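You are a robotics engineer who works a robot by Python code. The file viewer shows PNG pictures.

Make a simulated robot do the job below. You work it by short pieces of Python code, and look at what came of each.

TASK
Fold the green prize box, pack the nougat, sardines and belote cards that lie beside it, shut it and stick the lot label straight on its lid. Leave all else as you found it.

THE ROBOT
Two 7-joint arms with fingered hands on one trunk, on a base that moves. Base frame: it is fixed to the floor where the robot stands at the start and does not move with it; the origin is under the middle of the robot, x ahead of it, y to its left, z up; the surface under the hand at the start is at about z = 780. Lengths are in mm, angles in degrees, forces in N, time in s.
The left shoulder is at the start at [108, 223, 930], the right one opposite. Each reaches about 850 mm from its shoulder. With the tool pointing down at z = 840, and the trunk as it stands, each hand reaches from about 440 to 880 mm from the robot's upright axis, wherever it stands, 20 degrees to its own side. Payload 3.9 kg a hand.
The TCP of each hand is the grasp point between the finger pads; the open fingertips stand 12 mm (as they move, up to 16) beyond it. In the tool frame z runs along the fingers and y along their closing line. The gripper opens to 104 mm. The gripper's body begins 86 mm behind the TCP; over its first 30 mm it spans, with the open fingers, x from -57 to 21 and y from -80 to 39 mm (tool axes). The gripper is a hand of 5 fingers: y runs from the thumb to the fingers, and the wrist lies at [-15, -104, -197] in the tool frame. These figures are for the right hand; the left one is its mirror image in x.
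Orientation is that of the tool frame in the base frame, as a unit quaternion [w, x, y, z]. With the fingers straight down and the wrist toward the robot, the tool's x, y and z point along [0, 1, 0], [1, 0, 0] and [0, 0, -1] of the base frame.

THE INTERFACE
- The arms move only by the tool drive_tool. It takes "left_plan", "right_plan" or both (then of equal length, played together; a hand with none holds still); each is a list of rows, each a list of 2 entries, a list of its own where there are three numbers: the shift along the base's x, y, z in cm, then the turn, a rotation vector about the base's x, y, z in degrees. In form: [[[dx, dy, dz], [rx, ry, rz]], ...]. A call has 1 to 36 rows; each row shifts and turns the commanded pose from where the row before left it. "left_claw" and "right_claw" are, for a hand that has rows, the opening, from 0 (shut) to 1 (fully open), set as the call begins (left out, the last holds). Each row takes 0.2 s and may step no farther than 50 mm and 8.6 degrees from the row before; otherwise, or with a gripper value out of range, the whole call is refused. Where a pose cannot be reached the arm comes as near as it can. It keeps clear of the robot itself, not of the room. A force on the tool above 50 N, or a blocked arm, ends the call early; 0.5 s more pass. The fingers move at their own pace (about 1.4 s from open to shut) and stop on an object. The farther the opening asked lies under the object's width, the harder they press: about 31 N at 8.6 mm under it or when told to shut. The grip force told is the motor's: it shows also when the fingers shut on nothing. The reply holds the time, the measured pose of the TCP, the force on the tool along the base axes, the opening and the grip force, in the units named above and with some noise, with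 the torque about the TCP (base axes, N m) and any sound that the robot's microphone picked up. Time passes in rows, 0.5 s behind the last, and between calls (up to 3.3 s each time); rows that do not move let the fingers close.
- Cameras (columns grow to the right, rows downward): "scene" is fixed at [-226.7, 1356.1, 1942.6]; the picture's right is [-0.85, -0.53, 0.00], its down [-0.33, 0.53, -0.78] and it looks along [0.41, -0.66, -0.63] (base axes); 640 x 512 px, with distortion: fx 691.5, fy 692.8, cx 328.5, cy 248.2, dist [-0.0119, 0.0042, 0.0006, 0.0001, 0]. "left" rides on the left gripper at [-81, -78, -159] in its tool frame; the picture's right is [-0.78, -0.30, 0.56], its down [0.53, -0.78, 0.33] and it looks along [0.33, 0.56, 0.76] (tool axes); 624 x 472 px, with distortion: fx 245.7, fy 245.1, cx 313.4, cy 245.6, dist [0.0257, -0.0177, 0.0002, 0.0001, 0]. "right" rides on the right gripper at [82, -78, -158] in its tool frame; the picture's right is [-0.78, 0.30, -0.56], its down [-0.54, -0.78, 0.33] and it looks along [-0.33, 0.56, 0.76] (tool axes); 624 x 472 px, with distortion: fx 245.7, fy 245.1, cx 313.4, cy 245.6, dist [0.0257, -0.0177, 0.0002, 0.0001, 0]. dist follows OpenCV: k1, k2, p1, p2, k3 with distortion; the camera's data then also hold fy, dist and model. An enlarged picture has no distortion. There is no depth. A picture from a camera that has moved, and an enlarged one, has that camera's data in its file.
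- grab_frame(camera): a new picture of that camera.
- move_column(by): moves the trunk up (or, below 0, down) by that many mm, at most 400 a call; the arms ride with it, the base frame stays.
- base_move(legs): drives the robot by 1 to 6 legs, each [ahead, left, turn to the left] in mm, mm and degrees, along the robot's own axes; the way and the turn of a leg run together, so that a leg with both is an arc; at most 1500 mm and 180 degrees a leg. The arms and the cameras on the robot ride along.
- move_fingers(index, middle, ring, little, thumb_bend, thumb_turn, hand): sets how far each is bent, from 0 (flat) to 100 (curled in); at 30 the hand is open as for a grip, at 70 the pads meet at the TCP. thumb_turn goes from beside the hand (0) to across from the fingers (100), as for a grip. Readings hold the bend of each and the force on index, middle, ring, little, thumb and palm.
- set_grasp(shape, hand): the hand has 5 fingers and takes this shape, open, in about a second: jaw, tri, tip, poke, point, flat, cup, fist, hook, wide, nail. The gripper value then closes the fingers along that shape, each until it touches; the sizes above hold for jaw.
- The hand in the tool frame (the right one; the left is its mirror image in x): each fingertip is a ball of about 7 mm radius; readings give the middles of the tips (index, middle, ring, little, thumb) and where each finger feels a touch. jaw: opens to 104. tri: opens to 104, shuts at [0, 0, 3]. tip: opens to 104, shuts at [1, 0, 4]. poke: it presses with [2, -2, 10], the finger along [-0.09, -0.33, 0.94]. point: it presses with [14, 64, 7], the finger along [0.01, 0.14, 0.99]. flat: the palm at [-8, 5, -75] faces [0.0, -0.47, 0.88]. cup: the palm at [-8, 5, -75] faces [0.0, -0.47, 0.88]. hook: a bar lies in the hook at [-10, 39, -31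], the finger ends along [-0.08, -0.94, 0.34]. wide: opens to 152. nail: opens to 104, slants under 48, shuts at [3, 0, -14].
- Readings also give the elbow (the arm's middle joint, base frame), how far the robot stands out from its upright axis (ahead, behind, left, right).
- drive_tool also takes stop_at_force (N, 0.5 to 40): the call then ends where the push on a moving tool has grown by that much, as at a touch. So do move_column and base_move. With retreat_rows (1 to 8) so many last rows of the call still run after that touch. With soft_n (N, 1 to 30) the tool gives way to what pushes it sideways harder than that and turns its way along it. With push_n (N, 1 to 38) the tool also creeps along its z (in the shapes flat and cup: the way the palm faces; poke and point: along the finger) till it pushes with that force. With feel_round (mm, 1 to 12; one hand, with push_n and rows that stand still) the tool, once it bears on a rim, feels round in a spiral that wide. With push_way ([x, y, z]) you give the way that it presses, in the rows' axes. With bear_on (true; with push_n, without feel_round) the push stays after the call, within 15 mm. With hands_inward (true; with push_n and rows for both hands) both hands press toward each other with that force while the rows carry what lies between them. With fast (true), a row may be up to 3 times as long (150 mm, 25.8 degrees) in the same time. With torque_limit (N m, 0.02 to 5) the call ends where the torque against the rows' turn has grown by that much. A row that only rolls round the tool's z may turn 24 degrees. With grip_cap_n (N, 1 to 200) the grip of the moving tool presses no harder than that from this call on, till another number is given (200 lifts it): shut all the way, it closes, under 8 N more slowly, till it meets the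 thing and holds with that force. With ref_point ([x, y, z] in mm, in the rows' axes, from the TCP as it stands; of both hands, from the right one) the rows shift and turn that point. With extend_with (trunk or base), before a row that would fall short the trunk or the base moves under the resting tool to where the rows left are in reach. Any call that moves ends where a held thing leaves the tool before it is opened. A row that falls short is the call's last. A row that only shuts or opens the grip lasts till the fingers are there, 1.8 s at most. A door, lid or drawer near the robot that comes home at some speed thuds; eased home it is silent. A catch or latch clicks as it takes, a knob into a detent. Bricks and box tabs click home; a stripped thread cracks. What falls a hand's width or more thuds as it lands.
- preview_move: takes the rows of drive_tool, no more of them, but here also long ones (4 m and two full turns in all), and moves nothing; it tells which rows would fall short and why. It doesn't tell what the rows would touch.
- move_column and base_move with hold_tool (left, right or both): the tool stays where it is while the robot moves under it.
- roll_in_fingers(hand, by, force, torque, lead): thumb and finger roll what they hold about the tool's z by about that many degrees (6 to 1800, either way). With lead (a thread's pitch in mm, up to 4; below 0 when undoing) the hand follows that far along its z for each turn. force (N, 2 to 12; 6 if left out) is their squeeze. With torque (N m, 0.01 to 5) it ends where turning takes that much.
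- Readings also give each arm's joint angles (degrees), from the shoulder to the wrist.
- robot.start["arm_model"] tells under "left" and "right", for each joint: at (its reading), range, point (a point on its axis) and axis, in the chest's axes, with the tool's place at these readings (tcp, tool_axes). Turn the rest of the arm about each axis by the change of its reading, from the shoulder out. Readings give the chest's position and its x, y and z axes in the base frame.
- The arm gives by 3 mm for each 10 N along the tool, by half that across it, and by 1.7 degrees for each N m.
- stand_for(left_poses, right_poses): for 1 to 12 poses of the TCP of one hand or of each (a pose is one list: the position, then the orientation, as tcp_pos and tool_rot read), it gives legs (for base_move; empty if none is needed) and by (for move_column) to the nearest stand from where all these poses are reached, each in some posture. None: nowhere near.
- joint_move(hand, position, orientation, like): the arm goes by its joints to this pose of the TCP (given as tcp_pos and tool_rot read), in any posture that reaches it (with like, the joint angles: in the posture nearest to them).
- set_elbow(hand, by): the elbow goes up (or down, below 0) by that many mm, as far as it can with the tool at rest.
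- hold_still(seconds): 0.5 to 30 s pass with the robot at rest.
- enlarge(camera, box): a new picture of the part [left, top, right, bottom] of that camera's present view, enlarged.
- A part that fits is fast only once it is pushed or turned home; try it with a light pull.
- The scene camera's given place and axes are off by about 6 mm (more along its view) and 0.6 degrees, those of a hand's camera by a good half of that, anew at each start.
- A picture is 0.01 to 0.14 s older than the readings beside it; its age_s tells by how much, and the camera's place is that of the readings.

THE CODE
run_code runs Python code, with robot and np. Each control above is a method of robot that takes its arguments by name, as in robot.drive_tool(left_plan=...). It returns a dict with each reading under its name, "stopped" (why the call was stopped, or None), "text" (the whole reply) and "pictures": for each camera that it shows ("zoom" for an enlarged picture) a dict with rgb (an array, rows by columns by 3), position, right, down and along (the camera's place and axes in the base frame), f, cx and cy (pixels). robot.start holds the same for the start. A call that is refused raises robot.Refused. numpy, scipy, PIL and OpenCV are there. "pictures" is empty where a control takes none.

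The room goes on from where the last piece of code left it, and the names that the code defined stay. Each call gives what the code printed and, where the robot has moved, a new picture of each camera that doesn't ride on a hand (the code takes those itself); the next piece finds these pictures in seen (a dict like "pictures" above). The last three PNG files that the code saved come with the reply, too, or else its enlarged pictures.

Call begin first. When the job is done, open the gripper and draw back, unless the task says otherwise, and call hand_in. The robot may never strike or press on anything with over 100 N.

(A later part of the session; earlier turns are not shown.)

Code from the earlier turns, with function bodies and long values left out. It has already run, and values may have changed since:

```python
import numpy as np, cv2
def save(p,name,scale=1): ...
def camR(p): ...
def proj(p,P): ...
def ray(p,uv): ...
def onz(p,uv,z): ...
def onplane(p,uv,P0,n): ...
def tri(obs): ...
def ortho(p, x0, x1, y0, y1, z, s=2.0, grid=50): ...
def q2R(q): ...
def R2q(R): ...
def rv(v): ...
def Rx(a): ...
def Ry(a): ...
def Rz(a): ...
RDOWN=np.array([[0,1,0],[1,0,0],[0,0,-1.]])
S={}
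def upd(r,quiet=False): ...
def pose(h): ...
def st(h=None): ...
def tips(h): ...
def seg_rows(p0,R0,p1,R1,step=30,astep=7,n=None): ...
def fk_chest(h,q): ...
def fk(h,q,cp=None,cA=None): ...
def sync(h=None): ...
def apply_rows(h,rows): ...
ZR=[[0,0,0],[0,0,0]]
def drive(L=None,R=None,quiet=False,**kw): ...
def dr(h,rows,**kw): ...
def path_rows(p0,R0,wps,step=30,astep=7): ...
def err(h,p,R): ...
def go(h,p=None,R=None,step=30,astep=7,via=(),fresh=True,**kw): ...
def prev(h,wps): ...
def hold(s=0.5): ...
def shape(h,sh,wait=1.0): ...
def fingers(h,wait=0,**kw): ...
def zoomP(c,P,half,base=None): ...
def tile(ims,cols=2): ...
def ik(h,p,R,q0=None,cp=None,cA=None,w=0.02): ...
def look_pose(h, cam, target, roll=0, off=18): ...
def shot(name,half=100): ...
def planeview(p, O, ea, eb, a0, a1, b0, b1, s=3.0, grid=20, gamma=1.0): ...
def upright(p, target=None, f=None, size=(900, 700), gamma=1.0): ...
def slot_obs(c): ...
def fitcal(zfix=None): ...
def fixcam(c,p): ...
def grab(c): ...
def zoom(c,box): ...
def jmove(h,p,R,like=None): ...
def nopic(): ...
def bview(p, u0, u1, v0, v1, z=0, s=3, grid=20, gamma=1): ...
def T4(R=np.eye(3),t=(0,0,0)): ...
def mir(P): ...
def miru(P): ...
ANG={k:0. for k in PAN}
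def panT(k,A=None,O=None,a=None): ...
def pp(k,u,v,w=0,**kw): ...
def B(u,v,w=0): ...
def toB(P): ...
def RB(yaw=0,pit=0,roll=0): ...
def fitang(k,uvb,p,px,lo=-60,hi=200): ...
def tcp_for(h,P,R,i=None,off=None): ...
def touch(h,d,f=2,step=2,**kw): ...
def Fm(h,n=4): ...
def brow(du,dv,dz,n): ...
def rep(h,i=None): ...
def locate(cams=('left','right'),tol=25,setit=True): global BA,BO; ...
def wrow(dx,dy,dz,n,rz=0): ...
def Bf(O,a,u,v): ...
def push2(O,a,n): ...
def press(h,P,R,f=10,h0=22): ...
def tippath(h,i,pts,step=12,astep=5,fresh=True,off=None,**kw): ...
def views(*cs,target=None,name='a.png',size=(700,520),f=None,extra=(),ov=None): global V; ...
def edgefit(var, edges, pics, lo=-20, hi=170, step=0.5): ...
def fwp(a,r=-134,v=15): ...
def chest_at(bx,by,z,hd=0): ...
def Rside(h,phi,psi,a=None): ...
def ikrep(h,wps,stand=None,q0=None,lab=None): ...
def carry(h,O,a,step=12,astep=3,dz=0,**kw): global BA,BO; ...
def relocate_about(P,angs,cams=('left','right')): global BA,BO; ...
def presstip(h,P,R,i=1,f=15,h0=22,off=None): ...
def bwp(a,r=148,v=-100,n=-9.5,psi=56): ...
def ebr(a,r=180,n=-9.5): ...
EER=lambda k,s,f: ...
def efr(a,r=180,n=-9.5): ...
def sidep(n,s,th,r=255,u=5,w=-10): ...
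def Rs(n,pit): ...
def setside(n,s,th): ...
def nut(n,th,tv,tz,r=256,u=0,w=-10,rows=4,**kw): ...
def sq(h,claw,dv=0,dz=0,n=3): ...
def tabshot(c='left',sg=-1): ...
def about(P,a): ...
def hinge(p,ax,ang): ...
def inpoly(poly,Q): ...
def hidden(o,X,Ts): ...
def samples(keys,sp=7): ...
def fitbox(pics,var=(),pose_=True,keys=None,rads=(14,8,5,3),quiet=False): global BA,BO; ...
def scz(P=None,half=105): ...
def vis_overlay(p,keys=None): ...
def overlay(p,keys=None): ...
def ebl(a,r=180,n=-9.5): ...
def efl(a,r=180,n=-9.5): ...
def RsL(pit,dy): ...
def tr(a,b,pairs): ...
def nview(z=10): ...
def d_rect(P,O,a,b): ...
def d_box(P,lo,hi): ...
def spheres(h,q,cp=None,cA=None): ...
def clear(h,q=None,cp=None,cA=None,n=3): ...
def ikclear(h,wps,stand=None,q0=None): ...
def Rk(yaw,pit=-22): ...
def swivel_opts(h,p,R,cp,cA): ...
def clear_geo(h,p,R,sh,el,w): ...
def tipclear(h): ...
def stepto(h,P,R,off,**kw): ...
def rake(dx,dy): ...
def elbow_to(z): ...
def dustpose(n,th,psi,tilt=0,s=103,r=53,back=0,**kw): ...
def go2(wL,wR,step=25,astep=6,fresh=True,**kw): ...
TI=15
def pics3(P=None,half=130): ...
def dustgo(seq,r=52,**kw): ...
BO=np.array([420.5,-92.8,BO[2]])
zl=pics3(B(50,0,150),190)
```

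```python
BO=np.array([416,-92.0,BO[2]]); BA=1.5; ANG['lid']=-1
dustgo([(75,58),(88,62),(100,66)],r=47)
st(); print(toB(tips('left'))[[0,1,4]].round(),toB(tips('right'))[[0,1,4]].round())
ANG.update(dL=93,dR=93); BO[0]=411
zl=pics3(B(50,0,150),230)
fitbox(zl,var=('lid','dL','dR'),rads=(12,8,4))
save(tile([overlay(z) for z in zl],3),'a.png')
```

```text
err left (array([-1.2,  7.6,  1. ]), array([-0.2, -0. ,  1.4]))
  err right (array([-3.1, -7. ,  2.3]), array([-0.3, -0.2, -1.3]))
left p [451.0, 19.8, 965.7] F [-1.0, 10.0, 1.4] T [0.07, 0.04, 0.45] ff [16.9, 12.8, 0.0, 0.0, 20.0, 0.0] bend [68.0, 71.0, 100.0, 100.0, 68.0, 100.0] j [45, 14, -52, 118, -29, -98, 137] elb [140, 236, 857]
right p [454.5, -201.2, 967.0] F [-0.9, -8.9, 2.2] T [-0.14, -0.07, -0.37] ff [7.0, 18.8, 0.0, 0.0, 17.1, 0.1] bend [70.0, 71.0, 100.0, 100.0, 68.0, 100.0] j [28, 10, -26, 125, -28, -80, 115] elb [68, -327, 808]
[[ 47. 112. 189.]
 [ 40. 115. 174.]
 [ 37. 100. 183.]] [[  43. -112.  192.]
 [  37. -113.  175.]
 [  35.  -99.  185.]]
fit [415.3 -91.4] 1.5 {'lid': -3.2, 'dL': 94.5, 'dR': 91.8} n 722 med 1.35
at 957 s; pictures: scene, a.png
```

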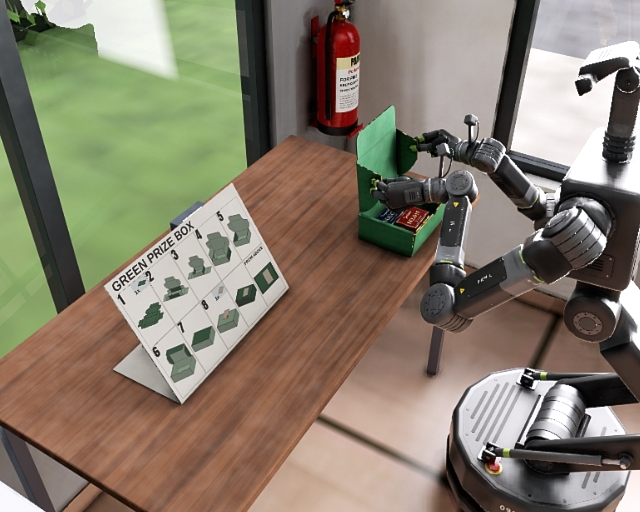

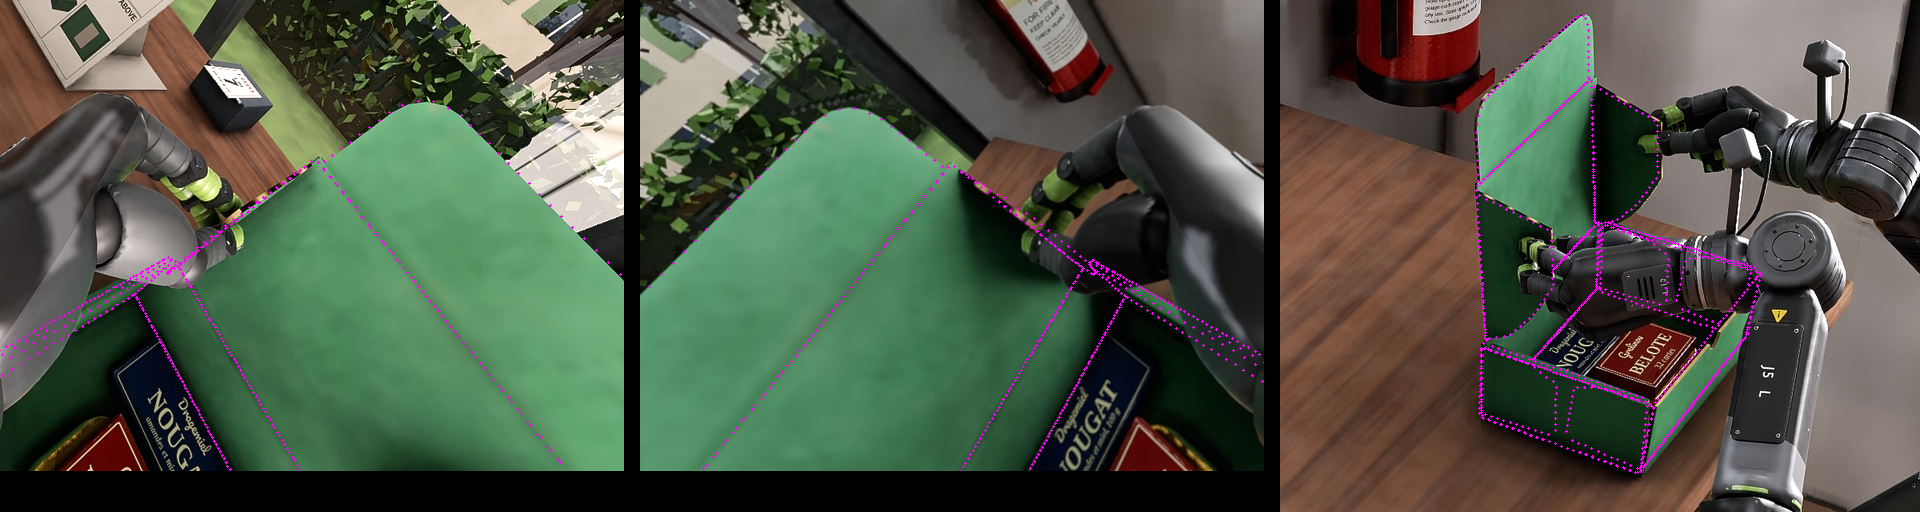

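```python
ANG['lid']=-1; BO=np.array([416,-92.0,BO[2]]); BA=1.5
dustgo([(88,62),(72,56)],r=47)
drive(L=[ZR]*4,R=[ZR]*4,left_claw=0.4,right_claw=0.4)
st()
go2([dustpose('L',66,54,TI,r=47,back=45),dustpose('L',45,25,TI,r=60,back=75)],[dustpose('R',66,54,TI,r=47,back=45),dustpose('R',45,25,TI,r=60,back=75)],step=15)
ANG.update(dL=62,dR=62)
zl=pics3(B(50,0,150),170)
fitbox(zl,var=('lid','dL','dR','tuck'),rads=(12,8,4))
save(tile([overlay(z) for z in zl],3),'a.png'); st()
```

```text
err left (array([-2.2,  2.8,  1.1]), array([-0. , -0.2,  0.5]))
  err right (array([-3. , -2.9,  1.7]), array([-0.2, -0.2, -0.5]))
left p [451.8, 37.5, 964.7] F [-0.5, -0.4, 0.8] T [-0.03, 0.01, -0.03] ff [0.1, 0.0, 0.1, 0.0, 0.1, 0.0] bend [54.0, 54.0, 95.0, 96.0, 54.0, 100.0] j [43, 25, -48, 123, -16, -85, 136] elb [123, 293, 864]
right p [459.1, -217.2, 963.1] F [0.0, -0.1, 0.0] T [0.01, 0.02, 0.02] ff [0.0, 0.0, 0.1, 0.0, 0.1, 0.0] bend [54.0, 54.0, 95.0, 96.0, 54.0, 100.0] j [26, 19, -20, 126, -9, -71, 111] elb [56, -380, 812]
fit [415.3 -90. ] 0.6 {'lid': -1.7, 'dL': 59.3, 'dR': 57.9, 'tuck': -1.1} n 1054 med 1.33
left p [424.3, 128.3, 984.6] F [-0.7, -0.3, -0.5] T [0.01, -0.02, 0.05] ff [0.1, 0.0, 0.1, 0.0, 0.1, 0.0] bend [54.0, 54.0, 95.0, 96.0, 54.0, 100.0] j [38, 64, -36, 123, 34, -33, 120] elb [25, 455, 977]
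right p [438.7, -314.2, 986.8] F [0.8, -0.4, 0.8] T [0.02, 0.0, 0.0] ff [0.0, 0.0, 0.1, 0.0, 0.1, 0.0] bend [54.0, 54.0, 95.0, 96.0, 54.0, 100.0] j [20, 57, -5, 114, 70, -37, 75] elb [0, -555, 932]
at 963 s; pictures: scene, a.png
```

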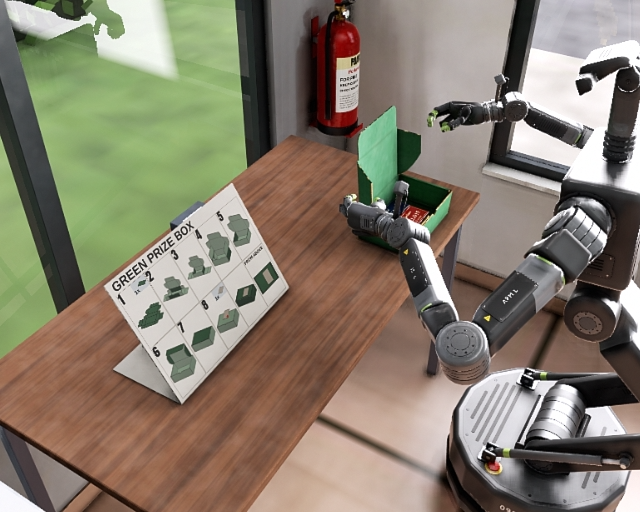

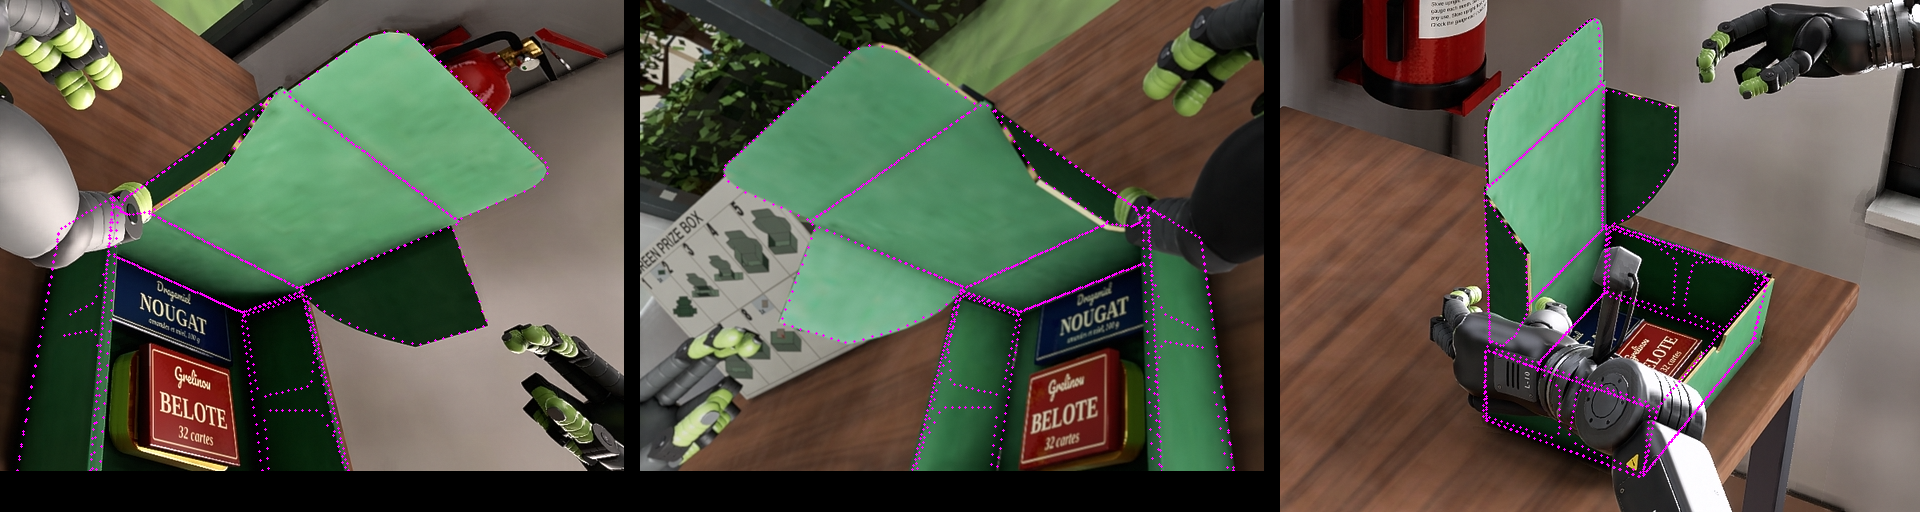

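```python
def tuckpose(th,psi,v=-10,r=54,back=0,tilt=0,**kw):
    A=dict(ANG); A.update(kw); A['tuck']=psi; T=panT('tuck',A)[:3,:3]
    z=-T@np.array([1.,0,0]); y=-T@np.array([0,0,1.]); ev=T@np.array([0,1.,0])
    z=np.cos(np.radians(tilt))*z+np.sin(np.radians(tilt))*ev
    R=np.c_[np.cross(y,z),y,z]
    P=pp('tuck',309.5+r,v,-1.5,**dict(kw,tuck=th))
    return P-R@np.array([0,0,3.5+back]),R
for tl in (0,20):
    print(tl); ikclear('right',[(B(20,-200,330),RB(45,-30)),tuckpose(0,15,back=50,tilt=tl),tuckpose(0,15,tilt=tl),tuckpose(30,42,tilt=tl),tuckpose(65,65,tilt=tl),tuckpose(103,88,tilt=tl)])
a=tuckpose(0,14,back=55,tilt=15)
go('right',*a,via=[(B(5,-235,300),None),(B(20,-200,345),RB(40,-30))],claw=0.45)
st('right'); print(toB(tips('right')).round())
zl=[zoomP('left',B(70,0,200),200),zoomP('right',B(60,0,200),260),scz(B(30,0,150),120)]
fitbox(zl,var=('lid','tuck'),rads=(8,4))
save(tile([overlay(z) for z in zl],3),'a.png')
```

```text
0
  0 [66, 49, -18, 100, 87, -73, -10] err 0 0 elb [132, -524, 1007] [(249, 'table', 'elbow'), (652, 'board', 'palm'), (684, 'disp', 'palm')]
  1 [93, 11, -49, 83, 36, -102, 46] err 0 0 elb [257, -324, 1099] [(253, 'table', 'elbow'), (438, 'board', 'palm'), (507, 'disp', 'palm')]
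  2 [88, 12, -51, 85, 33, -99, 48] err 0 0 elb [254, -333, 1067] [(222, 'table', 'elbow'), (421, 'board', 'palm'), (472, 'disp', 'palm')]
  3 [77, 21, -58, 111, 8, -92, 60] err 0 0 elb [232, -379, 1010] [(168, 'table', 'elbow'), (446, 'board', 'palm'), (495, 'strut', 'cam')]
  4 [67, 26, -71, 120, -26, -84, 73] err 0 0 elb [202, -407, 962] [(135, 'table', 'elbow'), (443, 'board', 'cam'), (496, 'strut', 'cam')]
  5 [62, 28, -85, 110, -63, -83, 95] err 0 0 elb [183, -413, 935] [(85, 'table', 'wrist'), (403, 'board', 'cam'), (486, 'strut', 'cam')]
20
  0 [66, 49, -18, 100, 87, -73, -10] err 0 0 elb [132, -524, 1007] [(249, 'table', 'elbow'), (652, 'board', 'palm'), (684, 'disp', 'palm')]
  1 [84, 18, -38, 90, 45, -93, 50] err 0 0 elb [244, -370, 1053] [(208, 'table', 'elbow'), (476, 'board', 'palm'), (529, 'disp', 'palm')]
  2 [79, 18, -40, 90, 41, -88, 52] err 0 0 elb [240, -365, 1025] [(181, 'table', 'elbow'), (445, 'board', 'palm'), (487, 'disp', 'palm')]
  3 [64, 25, -43, 115, 16, -73, 57] err 0 0 elb [199, -404, 954] [(128, 'table', 'elbow'), (469, 'board', 'palm'), (520, 'disp', 'palm')]
  4 [45, 27, -44, 122, -18, -52, 64] err 0 0 elb [134, -415, 879] [(115, 'table', 'elbow'), (481, 'board', 'palm'), (536, 'disp', 'palm')]
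  5 [41, 32, -57, 111, -76, -43, 110] err 0 0 elb [105, -439, 871] [(81, 'table', 'wrist'), (459, 'board', 'cam'), (532, 'disp', 'palm')]
  err right (array([-3.6,  2.3,  0.1]), array([-0.1,  0.4, -0. ]))
right p [499.2, -112.0, 1121.2] F [-0.1, -0.2, -0.3] T [-0.03, -0.02, 0.02] ff [0.0, 0.0, 0.1, 0.0, 0.1, 0.0] bend [52.0, 52.0, 95.0, 96.0, 53.0, 100.0] j [92, 21, -47, 88, 50, -93, 54] elb [247, -381, 1091]
[[113. -14. 342.]
 [114. -30. 337.]
 [ 69. -61. 385.]
 [ 66. -73. 387.]
 [ 53. -22. 331.]]
fit [410.9 -88.7] 0.5 {'lid': -3.7, 'tuck': 1.4} n 1135 med 1.38
at 969 s; pictures: scene, a.png
```

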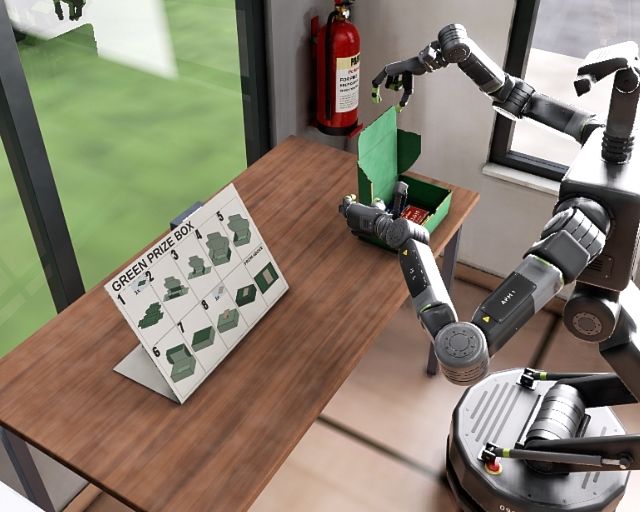

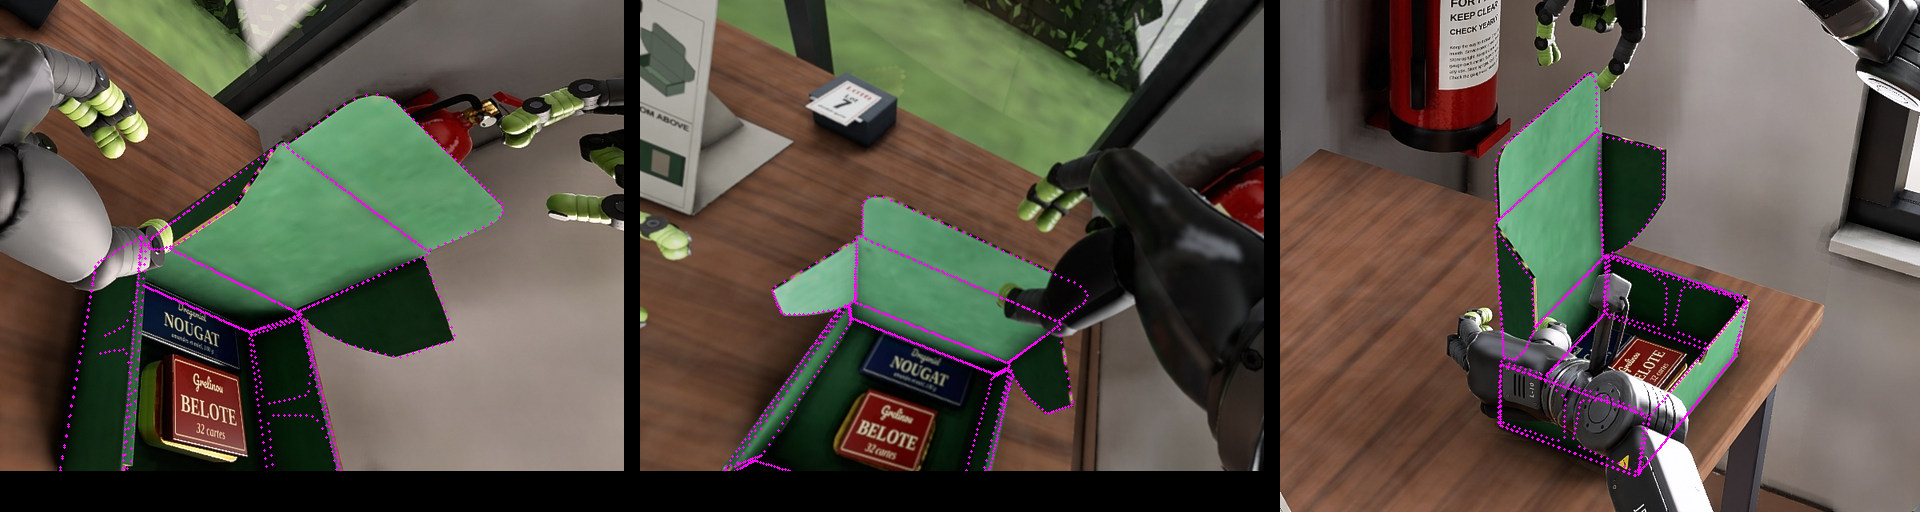

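```python
BO=np.array([413,-89.3,BO[2]]); BA=0.6; ANG['lid']=-2.7; ANG['tuck']=0
go('right',*tuckpose(0,14,v=0,tilt=15),step=15)
dr('right',[ZR]*7,claw=0,grip_cap_n=16); st('right'); print(S['right_opening'])
def tuckgo(seq,**kw):
    w=[tuckpose(t,p,v=0,tilt=15,r=r) for t,p,r in seq]
    return go('right',*w[-1],via=w[:-1],step=8,astep=4,fresh=False,**kw)
tuckgo([(7,24,53),(15,32,52),(28,41,51),(40,50,51)])
st('right')
ANG['tuck']=38
zl=[zoomP('left',B(70,0,200),200),zoomP('right',B(60,0,200),260),scz(B(30,0,150),120)]
fitbox(zl,var=('lid','tuck'),rads=(16,8,4))
save(tile([overlay(z) for z in zl],3),'a.png')
```

```text
right p [513.6, -91.3, 1068.7] F [-0.9, 0.3, -0.2] T [-0.02, 0.14, -0.01] ff [10.5, 4.1, 0.0, 0.1, 15.4, 0.1] bend [69.0, 71.0, 100.0, 100.0, 69.0, 100.0] j [87, 19, -51, 88, 46, -88, 56] elb [247, -371, 1066]
0.0
  err right (array([ 0.4, -1.6,  6. ]), array([ 0.1, -0.4,  0.3]))
right p [477.7, -91.1, 1061.6] F [-1.4, -2.1, 8.2] T [0.02, 0.13, -0.04] ff [13.0, 5.3, 0.0, 0.1, 15.7, 0.1] bend [68.0, 71.0, 100.0, 100.0, 69.0, 100.0] j [72, 30, -58, 118, 6, -73, 71] elb [208, -429, 991]
fit [414.4 -89.3] 0.3 {'lid': -0.8, 'tuck': 36.4} n 931 med 1.37
at 976 s; pictures: scene, a.png
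```

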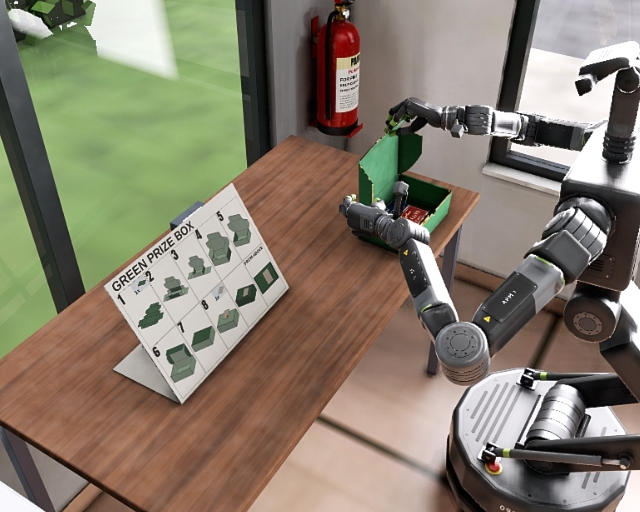

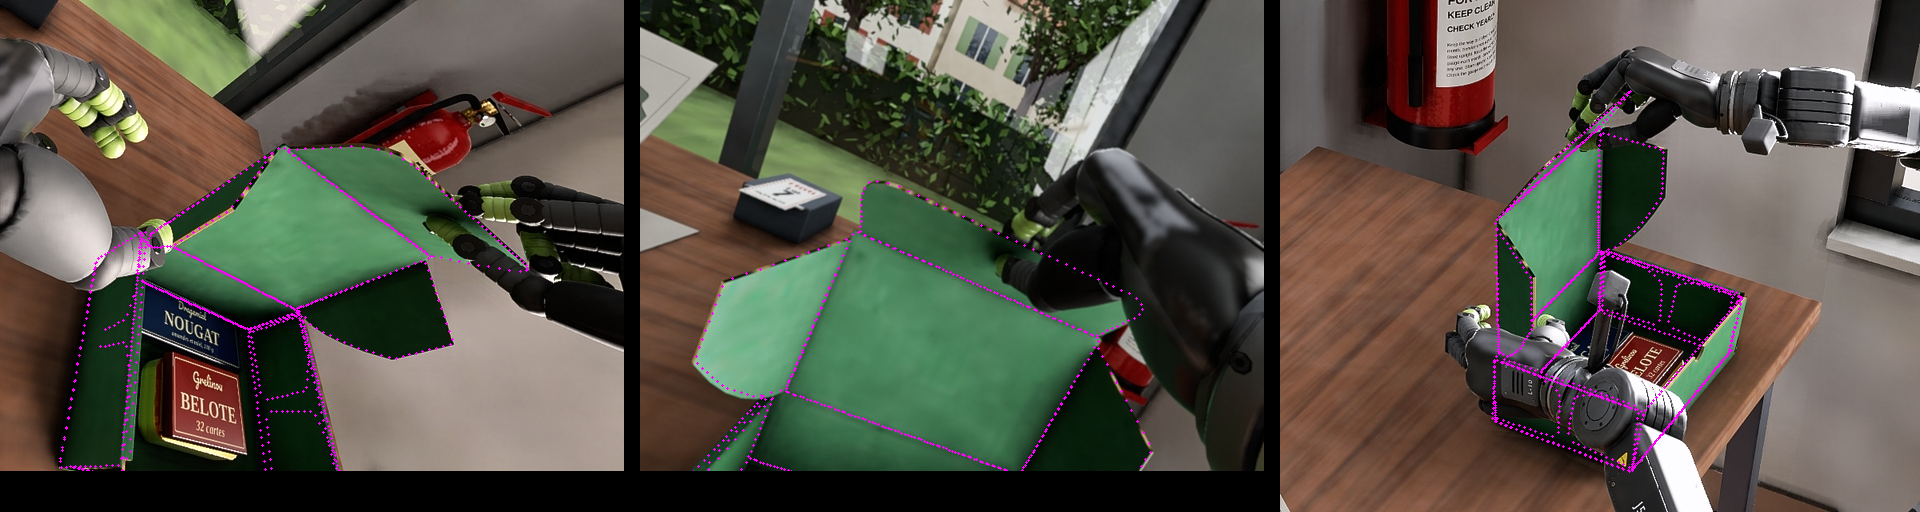

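```python
ANG['lid']=-2.5; BO=np.array([413,-89.3,BO[2]]); BA=0.5
tuckgo([(55,60,51),(70,70,51),(86,80,51),(102,90,51)])
st('right')
ANG['tuck']=96
zl=[zoomP('left',B(50,0,180),200),zoomP('right',B(60,0,180),300),scz(B(30,0,150),120)]
fitbox(zl,var=('lid','tuck'),rads=(16,8,4))
save(tile([overlay(z) for z in zl],3),'a.png')
```

```text
err right (array([-1.8, -1.8,  3.3]), array([ 0.2, -0.8,  0.1]))
right p [452.5, -91.6, 1008.7] F [-0.9, -0.9, 3.8] T [0.01, -0.06, 0.02] ff [11.8, 7.2, 0.0, 0.1, 14.3, 0.0] bend [68.0, 71.0, 100.0, 100.0, 69.0, 100.0] j [47, 31, -66, 111, -74, -55, 106] elb [132, -430, 887]
fit [414.6 -91. ] 0.4 {'lid': -2.3, 'tuck': 101.7} n 913 med 1.39
at 979 s; pictures: scene, a.png
```

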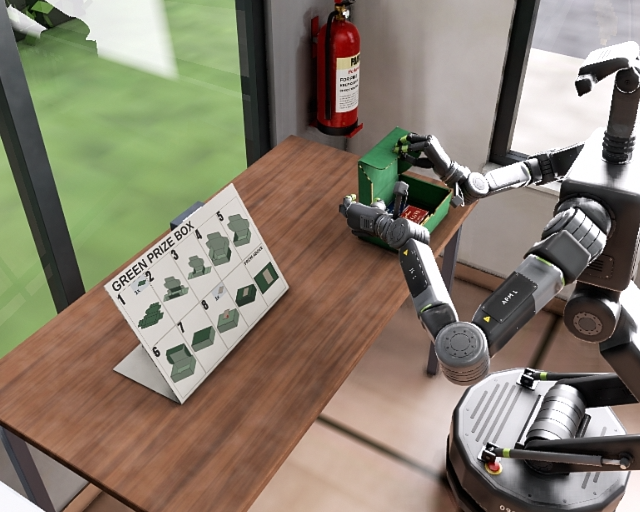

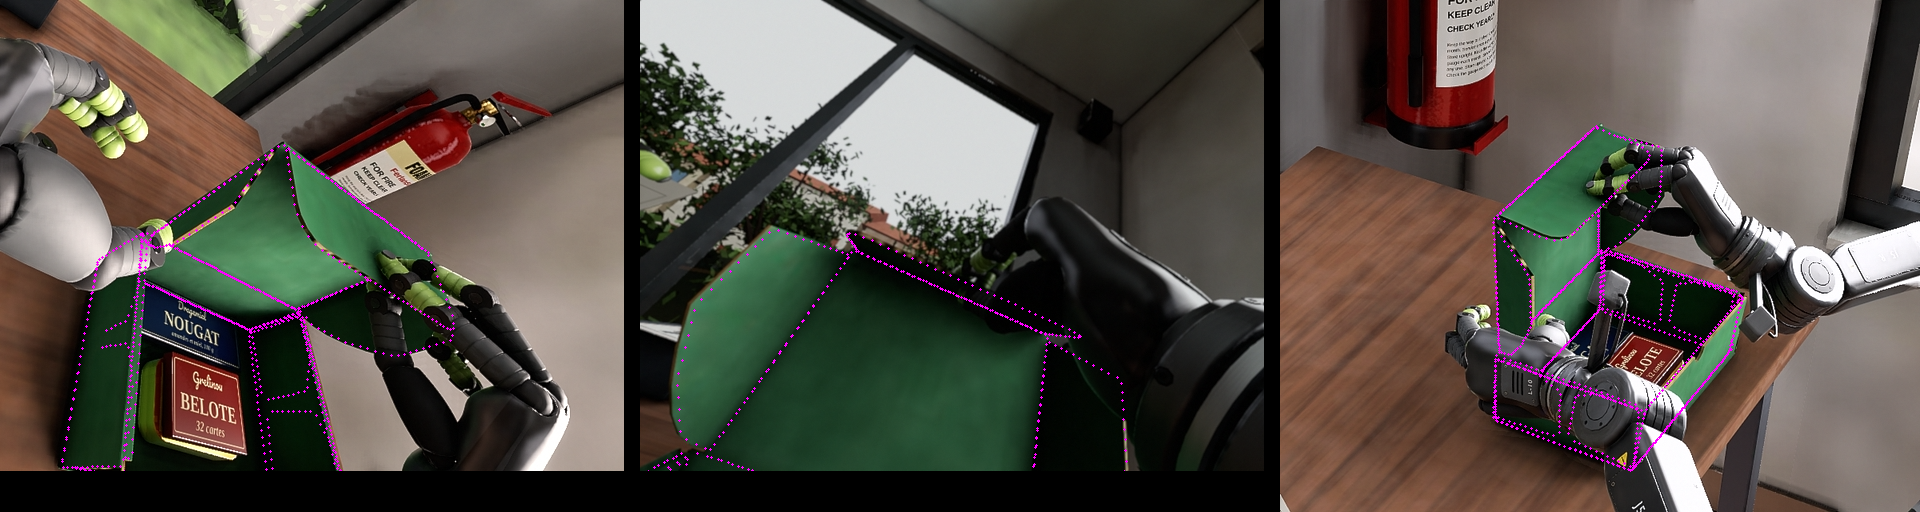

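```python
ANG['lid']=-2.5
tuckgo([(86,78,52),(70,66,53)])
dr('right',[ZR]*4,claw=0.45); 
go('right',*tuckpose(68,60,v=0,tilt=15,back=55),step=15)
go('right',B(0,-150,320),RB(31,-25))
ANG['tuck']=67
zl=[zoomP('left',B(50,0,160),200),zoomP('right',B(40,0,140),200),scz(B(30,0,150),120)]
fitbox(zl,var=('lid','tuck','dL','dR'),rads=(12,8,4))
save(tile([overlay(z) for z in zl],3),'a.png'); st()
```

```text
fit [412.1 -90.2] -0.3 {'lid': -4.2, 'tuck': 68.3, 'dL': 59.7, 'dR': 62.2} n 1292 med 1.68
left p [424.2, 129.7, 986.1] F [1.0, 0.0, 0.1] T [-0.04, -0.02, -0.04] ff [0.0, 0.0, 0.1, 0.0, 0.0, 0.1] bend [54.0, 54.0, 95.0, 96.0, 54.0, 100.0] j [38, 64, -36, 123, 34, -33, 120] elb [26, 456, 979]
right p [416.1, -241.0, 1100.1] F [0.8, -0.9, -0.4] T [0.0, 0.0, 0.0] ff [0.0, 0.1, 0.0, 0.1, 0.0, 0.0] bend [52.0, 52.0, 95.0, 96.0, 51.0, 100.0] j [84, 59, -48, 116, 73, -64, 25] elb [114, -552, 1076]
at 987 s; pictures: scene, a.png
```

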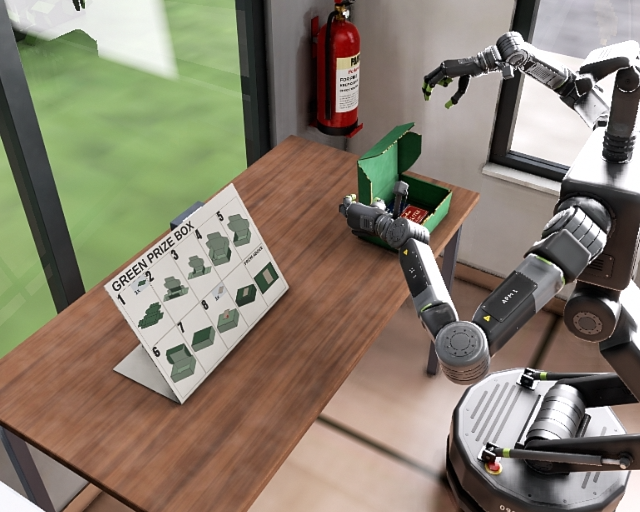

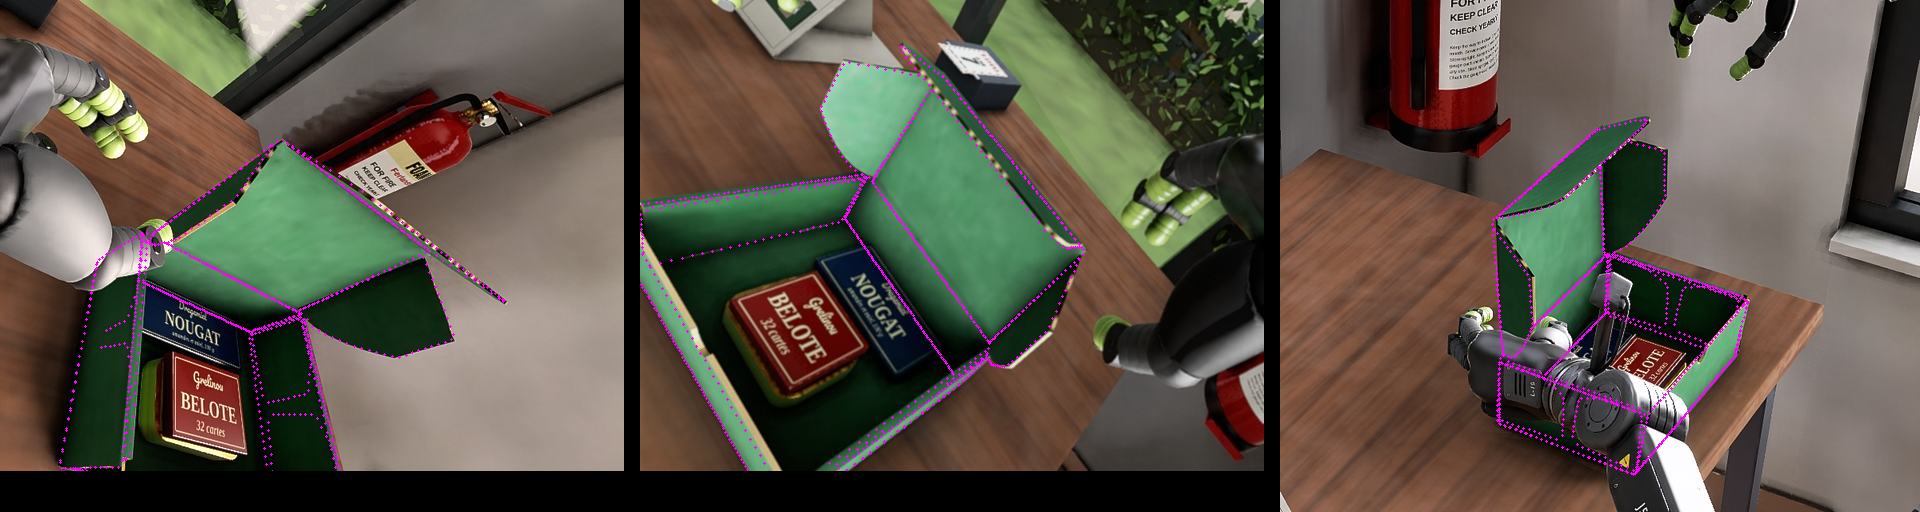

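```python
def lidF(al):
    # frame at the lid hinge for a lid standing al degrees from level: X behind, Y left, Z along the lid
    H=pp('bw',155.5,0,-1.5); return H, Rz(BA)@Ry(al-90)
def tiplocal(h,c):
    m=1 if h=='right' else -1
    return np.array([[6*m,7+52*c,3.5],[-11*m,7+52*c,4],[0,-8-52*c,2.5]])
def corner(h,al,tv=113,td=45,ts=108,yaw=35,lean=25,c=0.5,pit=0):
    m=1 if h=='right' else -1
    H,F=lidF(al); Rl=Ry(pit)@Rx(m*lean)@Rz(m*yaw)@RDOWN; tl=tiplocal(h,c)
    p=np.array([-td,-m*tv,ts])-Rl@tl[2]
    return H+F@p, F@Rl
def inlid(P,al):
    H,F=lidF(al); Q=(np.asarray(P)-H)@F; return np.stack([Q[...,2],-Q[...,0],Q[...,1]],-1)   # s,d,v
al0=180-ANG['bw']-ANG['lid']; print('al0',al0)
for c in (0.5,0.53,0.56):
    p,R=corner('right',90,c=c); print(c,inlid(p+tiplocal('right',c)@R.T,90).round(1).tolist())
for h in('right','left'):
    ikclear(h,[corner(h,al0,tv=160,td=38,ts=170),corner(h,al0,tv=160,td=38),corner(h,al0),corner(h,70),corner(h,50),corner(h,33)])
```

```text
al0 96.70568188642697
0.5 [[125.4, -6.4, -73.3], [119.1, -16.2, -85.7], [108.0, 45.0, -113.0]]
0.53 [[126.2, -9.0, -71.7], [119.8, -18.7, -84.1], [108.0, 45.0, -113.0]]
0.56 [[126.9, -11.6, -70.1], [120.6, -21.3, -82.5], [108.0, 45.0, -113.0]]
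  0 [83, 39, -46, 73, 93, -75, 3] err 0 0 elb [192, -474, 1054] [(242, 'table', 'elbow'), (558, 'board', 'palm'), (559, 'disp', 'palm')]
  1 [75, 42, -47, 78, 92, -69, 1] err 0 0 elb [175, -486, 1021] [(224, 'table', 'elbow'), (538, 'disp', 'palm'), (550, 'board', 'palm')]
  2 [75, 39, -49, 82, 88, -67, 8] err 0 0 elb [186, -472, 1018] [(213, 'table', 'elbow'), (505, 'disp', 'palm'), (507, 'board', 'palm')]
  3 [56, 52, -42, 112, 69, -43, 12] err 0 0 elb [104, -530, 976] [(217, 'table', 'fore'), (530, 'board', 'palm'), (554, 'disp', 'palm')]
  4 [32, 54, -31, 123, 47, -24, 9] err 0 0 elb [37, -537, 926] [(164, 'table', 'wrist'), (544, 'board', 'palm'), (584, 'disp', 'palm')]
  5 [14, 50, -26, 122, 34, -4, -2] err 0 0 elb [-16, -523, 886] [(96, 'table', 'wrist'), (549, 'board', 'palm'), (603, 'disp', 'palm')]
  0 [79, 28, -39, 74, 81, -78, 8] err 0 0 elb [216, 310, 1031] [(191, 'table', 'elbow'), (216, 'board', 'palm'), (278, 'strut', 'flange')]
  1 [71, 30, -39, 79, 80, -73, 7] err 0 0 elb [198, 321, 994] [(160, 'table', 'elbow'), (200, 'board', 'palm'), (242, 'strut', 'wrist')]
  2 [72, 26, -42, 81, 75, -72, 13] err 0 0 elb [208, 301, 992] [(155, 'table', 'elbow'), (239, 'board', 'wrist'), (277, 'strut', 'wrist')]
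  3 [53, 35, -37, 112, 55, -54, 15] err 0 0 elb [138, 348, 924] [(131, 'table', 'elbow'), (284, 'board', 'palm'), (327, 'strut', 'wrist')]
  4 [34, 37, -33, 123, 36, -36, 9] err 0 0 elb [67, 358, 872] [(145, 'table', 'fore'), (307, 'board', 'palm'), (361, 'strut', 'flange')]
  5 [19, 36, -32, 122, 24, -14, -2] err 0 0 elb [5, 352, 841] [(95, 'table', 'wrist'), (303, 'board', 'flange'), (383, 'strut', 'flange')]
at 987 s; pictures: none, as the robot has not moved
```

```python
al0=96
aL,aR=corner('left',al0,tv=175,td=36,ts=190,c=0.53),corner('right',al0,tv=175,td=36,ts=190,c=0.53)
go2([(B(5,235,260),None),(B(40,200,300),aL[1]),aL],[(None,None),(B(40,-200,305),aR[1]),aR],left_claw=0.53,right_claw=0.53)
go2([corner('left',al0,tv=170,td=37,ts=108,c=0.53)],[corner('right',al0,tv=170,td=37,ts=108,c=0.53)],step=15)
st()
zl=[zoomP('left',B(30,0,120),190),zoomP('right',B(30,0,120),190),scz(B(30,0,120),110)]
fitbox(zl,var=('fw','bw','lid','tuck','dL','dR'),rads=(8,5,3))
save(tile([overlay(z) for z in zl],3),'a.png')
for h in('left','right'): print(inlid(tips(h)[[0,1,4]],180-ANG['bw']-ANG['lid']).round(1).tolist())
```

```text
err left (array([ 3.1, -1.9,  0.7]), array([ 0.2, -0.2, -0. ]))
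left p [497.6, 61.7, 976.9] F [-0.5, -0.9, 0.5] T [-0.04, -0.01, -0.02] ff [0.0, 0.0, 0.0, 0.0, 0.1, 0.0] bend [49.0, 49.0, 95.0, 96.0, 51.0, 100.0] j [78, 38, -54, 80, 91, -64, 8] elb [188, 356, 1032]
right p [496.9, -244.3, 976.4] F [0.5, 0.0, -0.9] T [-0.01, -0.01, 0.02] ff [0.1, 0.0, 0.0, 0.1, 0.0, 0.0] bend [49.0, 49.0, 95.0, 96.0, 51.0, 100.0] j [76, 45, -51, 79, 96, -66, 0] elb [168, -501, 1031]
fit [413.4 -91.1] 0.1 {'fw': 87.0, 'bw': 87.6, 'lid': -3.8, 'tuck': 66.4, 'dL': 62.0, 'dR': 62.9} n 1281 med 1.25
[[126.4, -11.9, 126.2], [120.9, -22.9, 138.3], [107.9, 38.1, 170.3]]
[[125.6, -12.0, -127.4], [119.6, -21.8, -141.1], [106.5, 40.4, -170.3]]
at 993 s; pictures: scene, a.png
```

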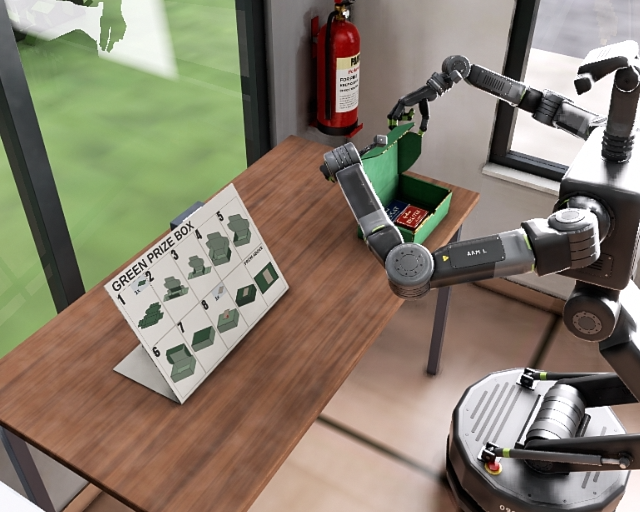

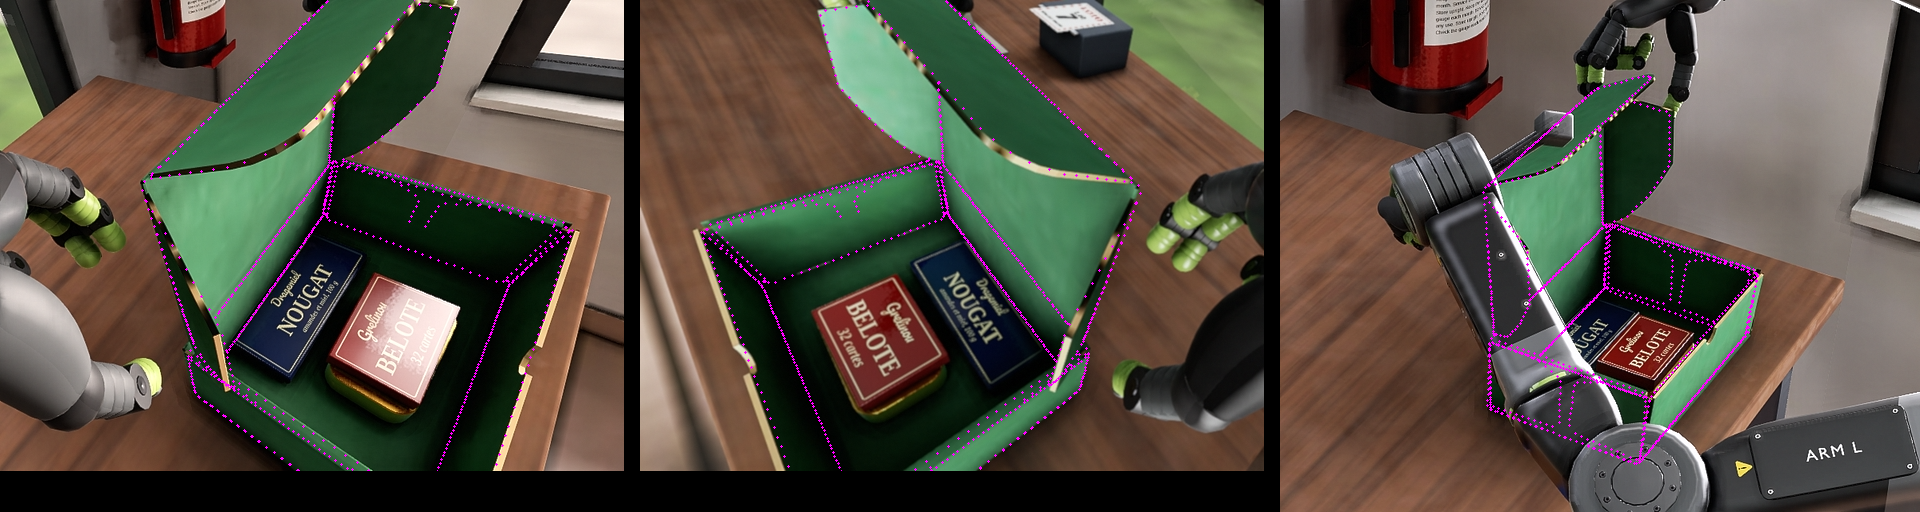

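```python
al0=180-ANG['bw']-ANG['lid']
def cgo(seq,step=8,astep=4,fresh=False,**kw):
    return go2([corner('left',al,tv=tv,td=td,c=0.53) for al,tv,td in seq],[corner('right',al,tv=tv,td=td,c=0.53) for al,tv,td in seq],step=step,astep=astep,fresh=fresh,**kw)
def lookc(var=('lid','dL','dR'),rads=(10,6,3),P=None,half=190):
    global zl
    P=B(30,0,110) if P is None else P
    zl=[zoomP('left',P,half),zoomP('right',P,half),scz(B(10,0,100),100)]
    fitbox(zl,var=var,rads=rads)
    save(tile([overlay(z) for z in zl],3),'a.png'); save(tile(zl,3),'b.png')
    al=180-ANG['bw']-ANG['lid']; print('al',round(al,1))
    for h in('left','right'): print(h,inlid(tips(h)[[0,1,4]],al).round(1).tolist(),S[h+'_wrist_force'],S[h+'_finger forces'])
cgo([(al0,160,35),(al0,138,36),(al0,125,40),(al0,113,42)],fresh=True)
ANG.update(dL=93,dR=93); lookc()
```

```text
err left (array([ 1.8,  0.9, -2.4]), array([ 0.1,  0.3, -0. ]))
fit [415.3 -91.9] 0.7 {'lid': -2.8, 'dL': 92.2, 'dR': 95.4} n 1140 med 1.11
al 95.2
left [[124.1, -12.2, 69.9], [118.4, -23.1, 82.0], [105.6, 39.7, 114.9]] [0.0, 2.4, -0.3] [0.0, 0.1, 0.0, 0.0, 2.2, 0.0]
right [[124.5, -11.1, -71.7], [118.2, -20.7, -85.4], [106.9, 41.8, -114.5]] [0.2, -1.7, 0.2] [0.0, 0.1, 0.1, 0.0, 2.3, 0.0]
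at 996 s; pictures: scene, a.png, b.png
```

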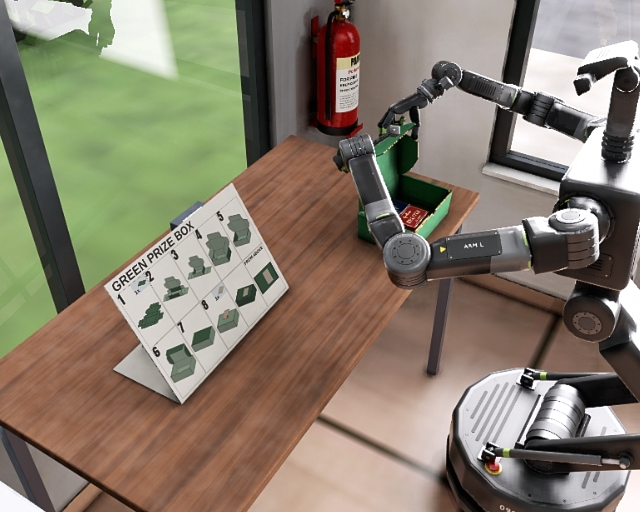

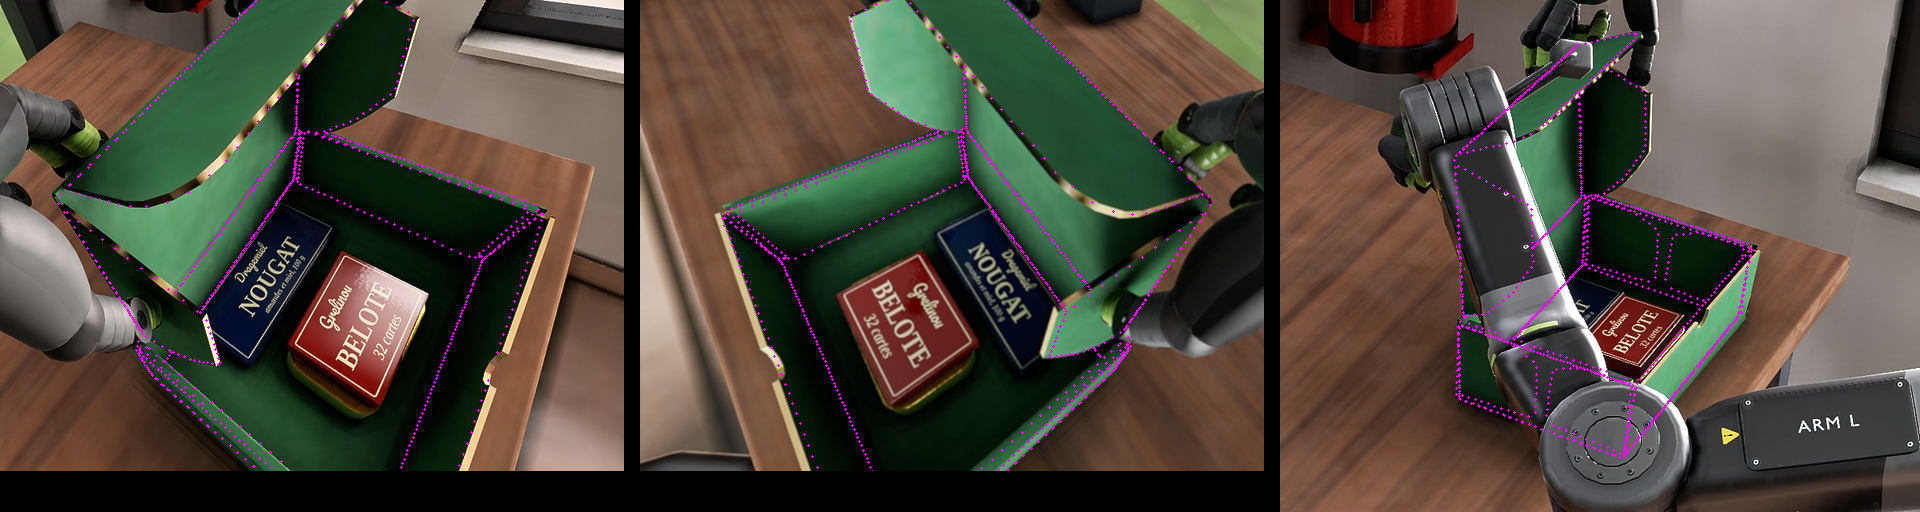

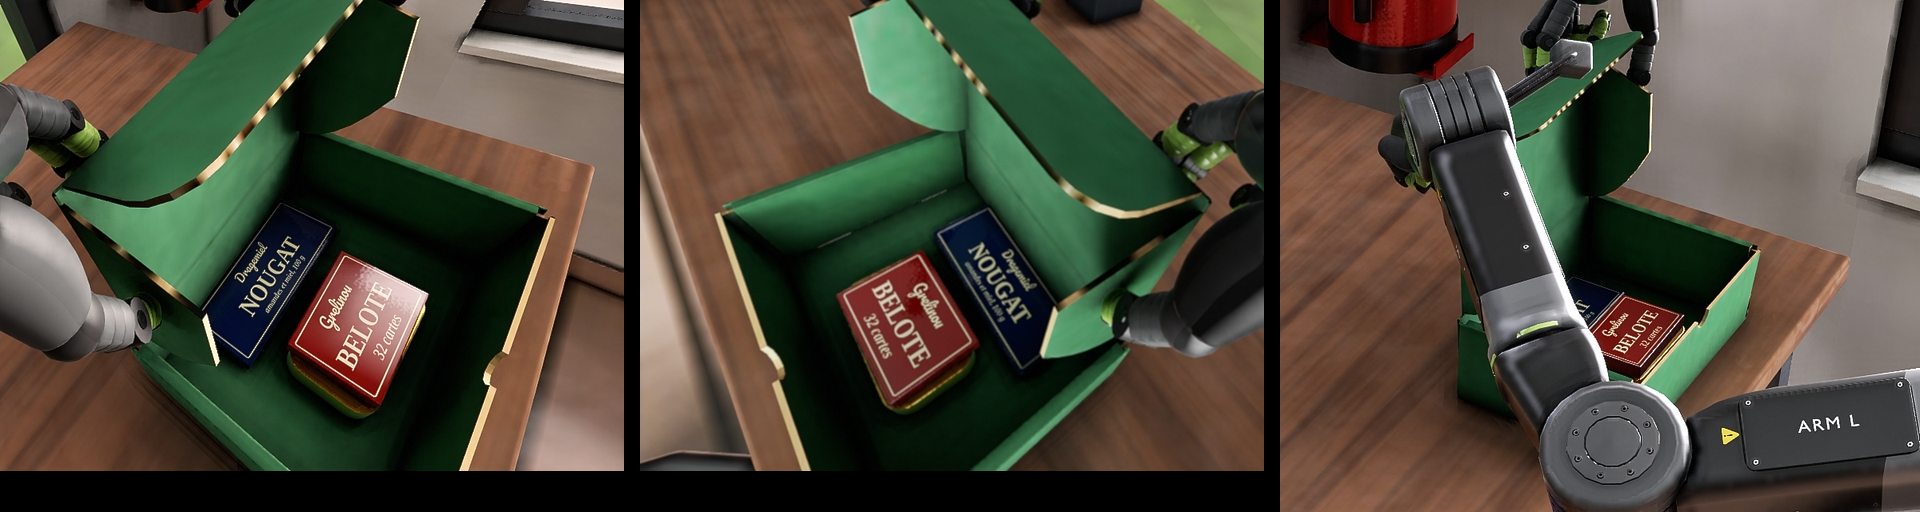

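```python
BO=np.array([414.5,-91.6,BO[2]]); BA=0.5
def cgo(seq,step=8,astep=4,fresh=False,ts=106,**kw):
    return go2([corner('left',al,tv=tv,td=td,c=0.53,ts=ts) for al,tv,td in seq],[corner('right',al,tv=tv,td=td,c=0.53,ts=ts) for al,tv,td in seq],step=step,astep=astep,fresh=fresh,**kw)
cgo([(a,112,44) for a in (90,83,76,69,62)])
ANG['lid']=180-ANG['bw']-64; lookc(P=B(20,0,100))
```

```text
fit [407.8 -91.2] 0.0 {'lid': 26.6, 'dL': 94.0, 'dR': 97.8} n 898 med 1.08
al 65.8
left [[122.2, -6.3, 70.2], [117.8, -16.0, 82.5], [99.5, 46.4, 113.8]] [0.2, 0.3, 0.9] [1.6, 0.0, 0.0, 0.1, 1.2, 0.1]
right [[121.0, -8.1, -69.0], [115.6, -17.7, -81.8], [98.7, 43.2, -111.7]] [0.7, -1.9, -0.3] [0.3, 0.0, 0.0, 0.0, 1.3, 0.1]
at 998 s; pictures: scene, a.png, b.png
```

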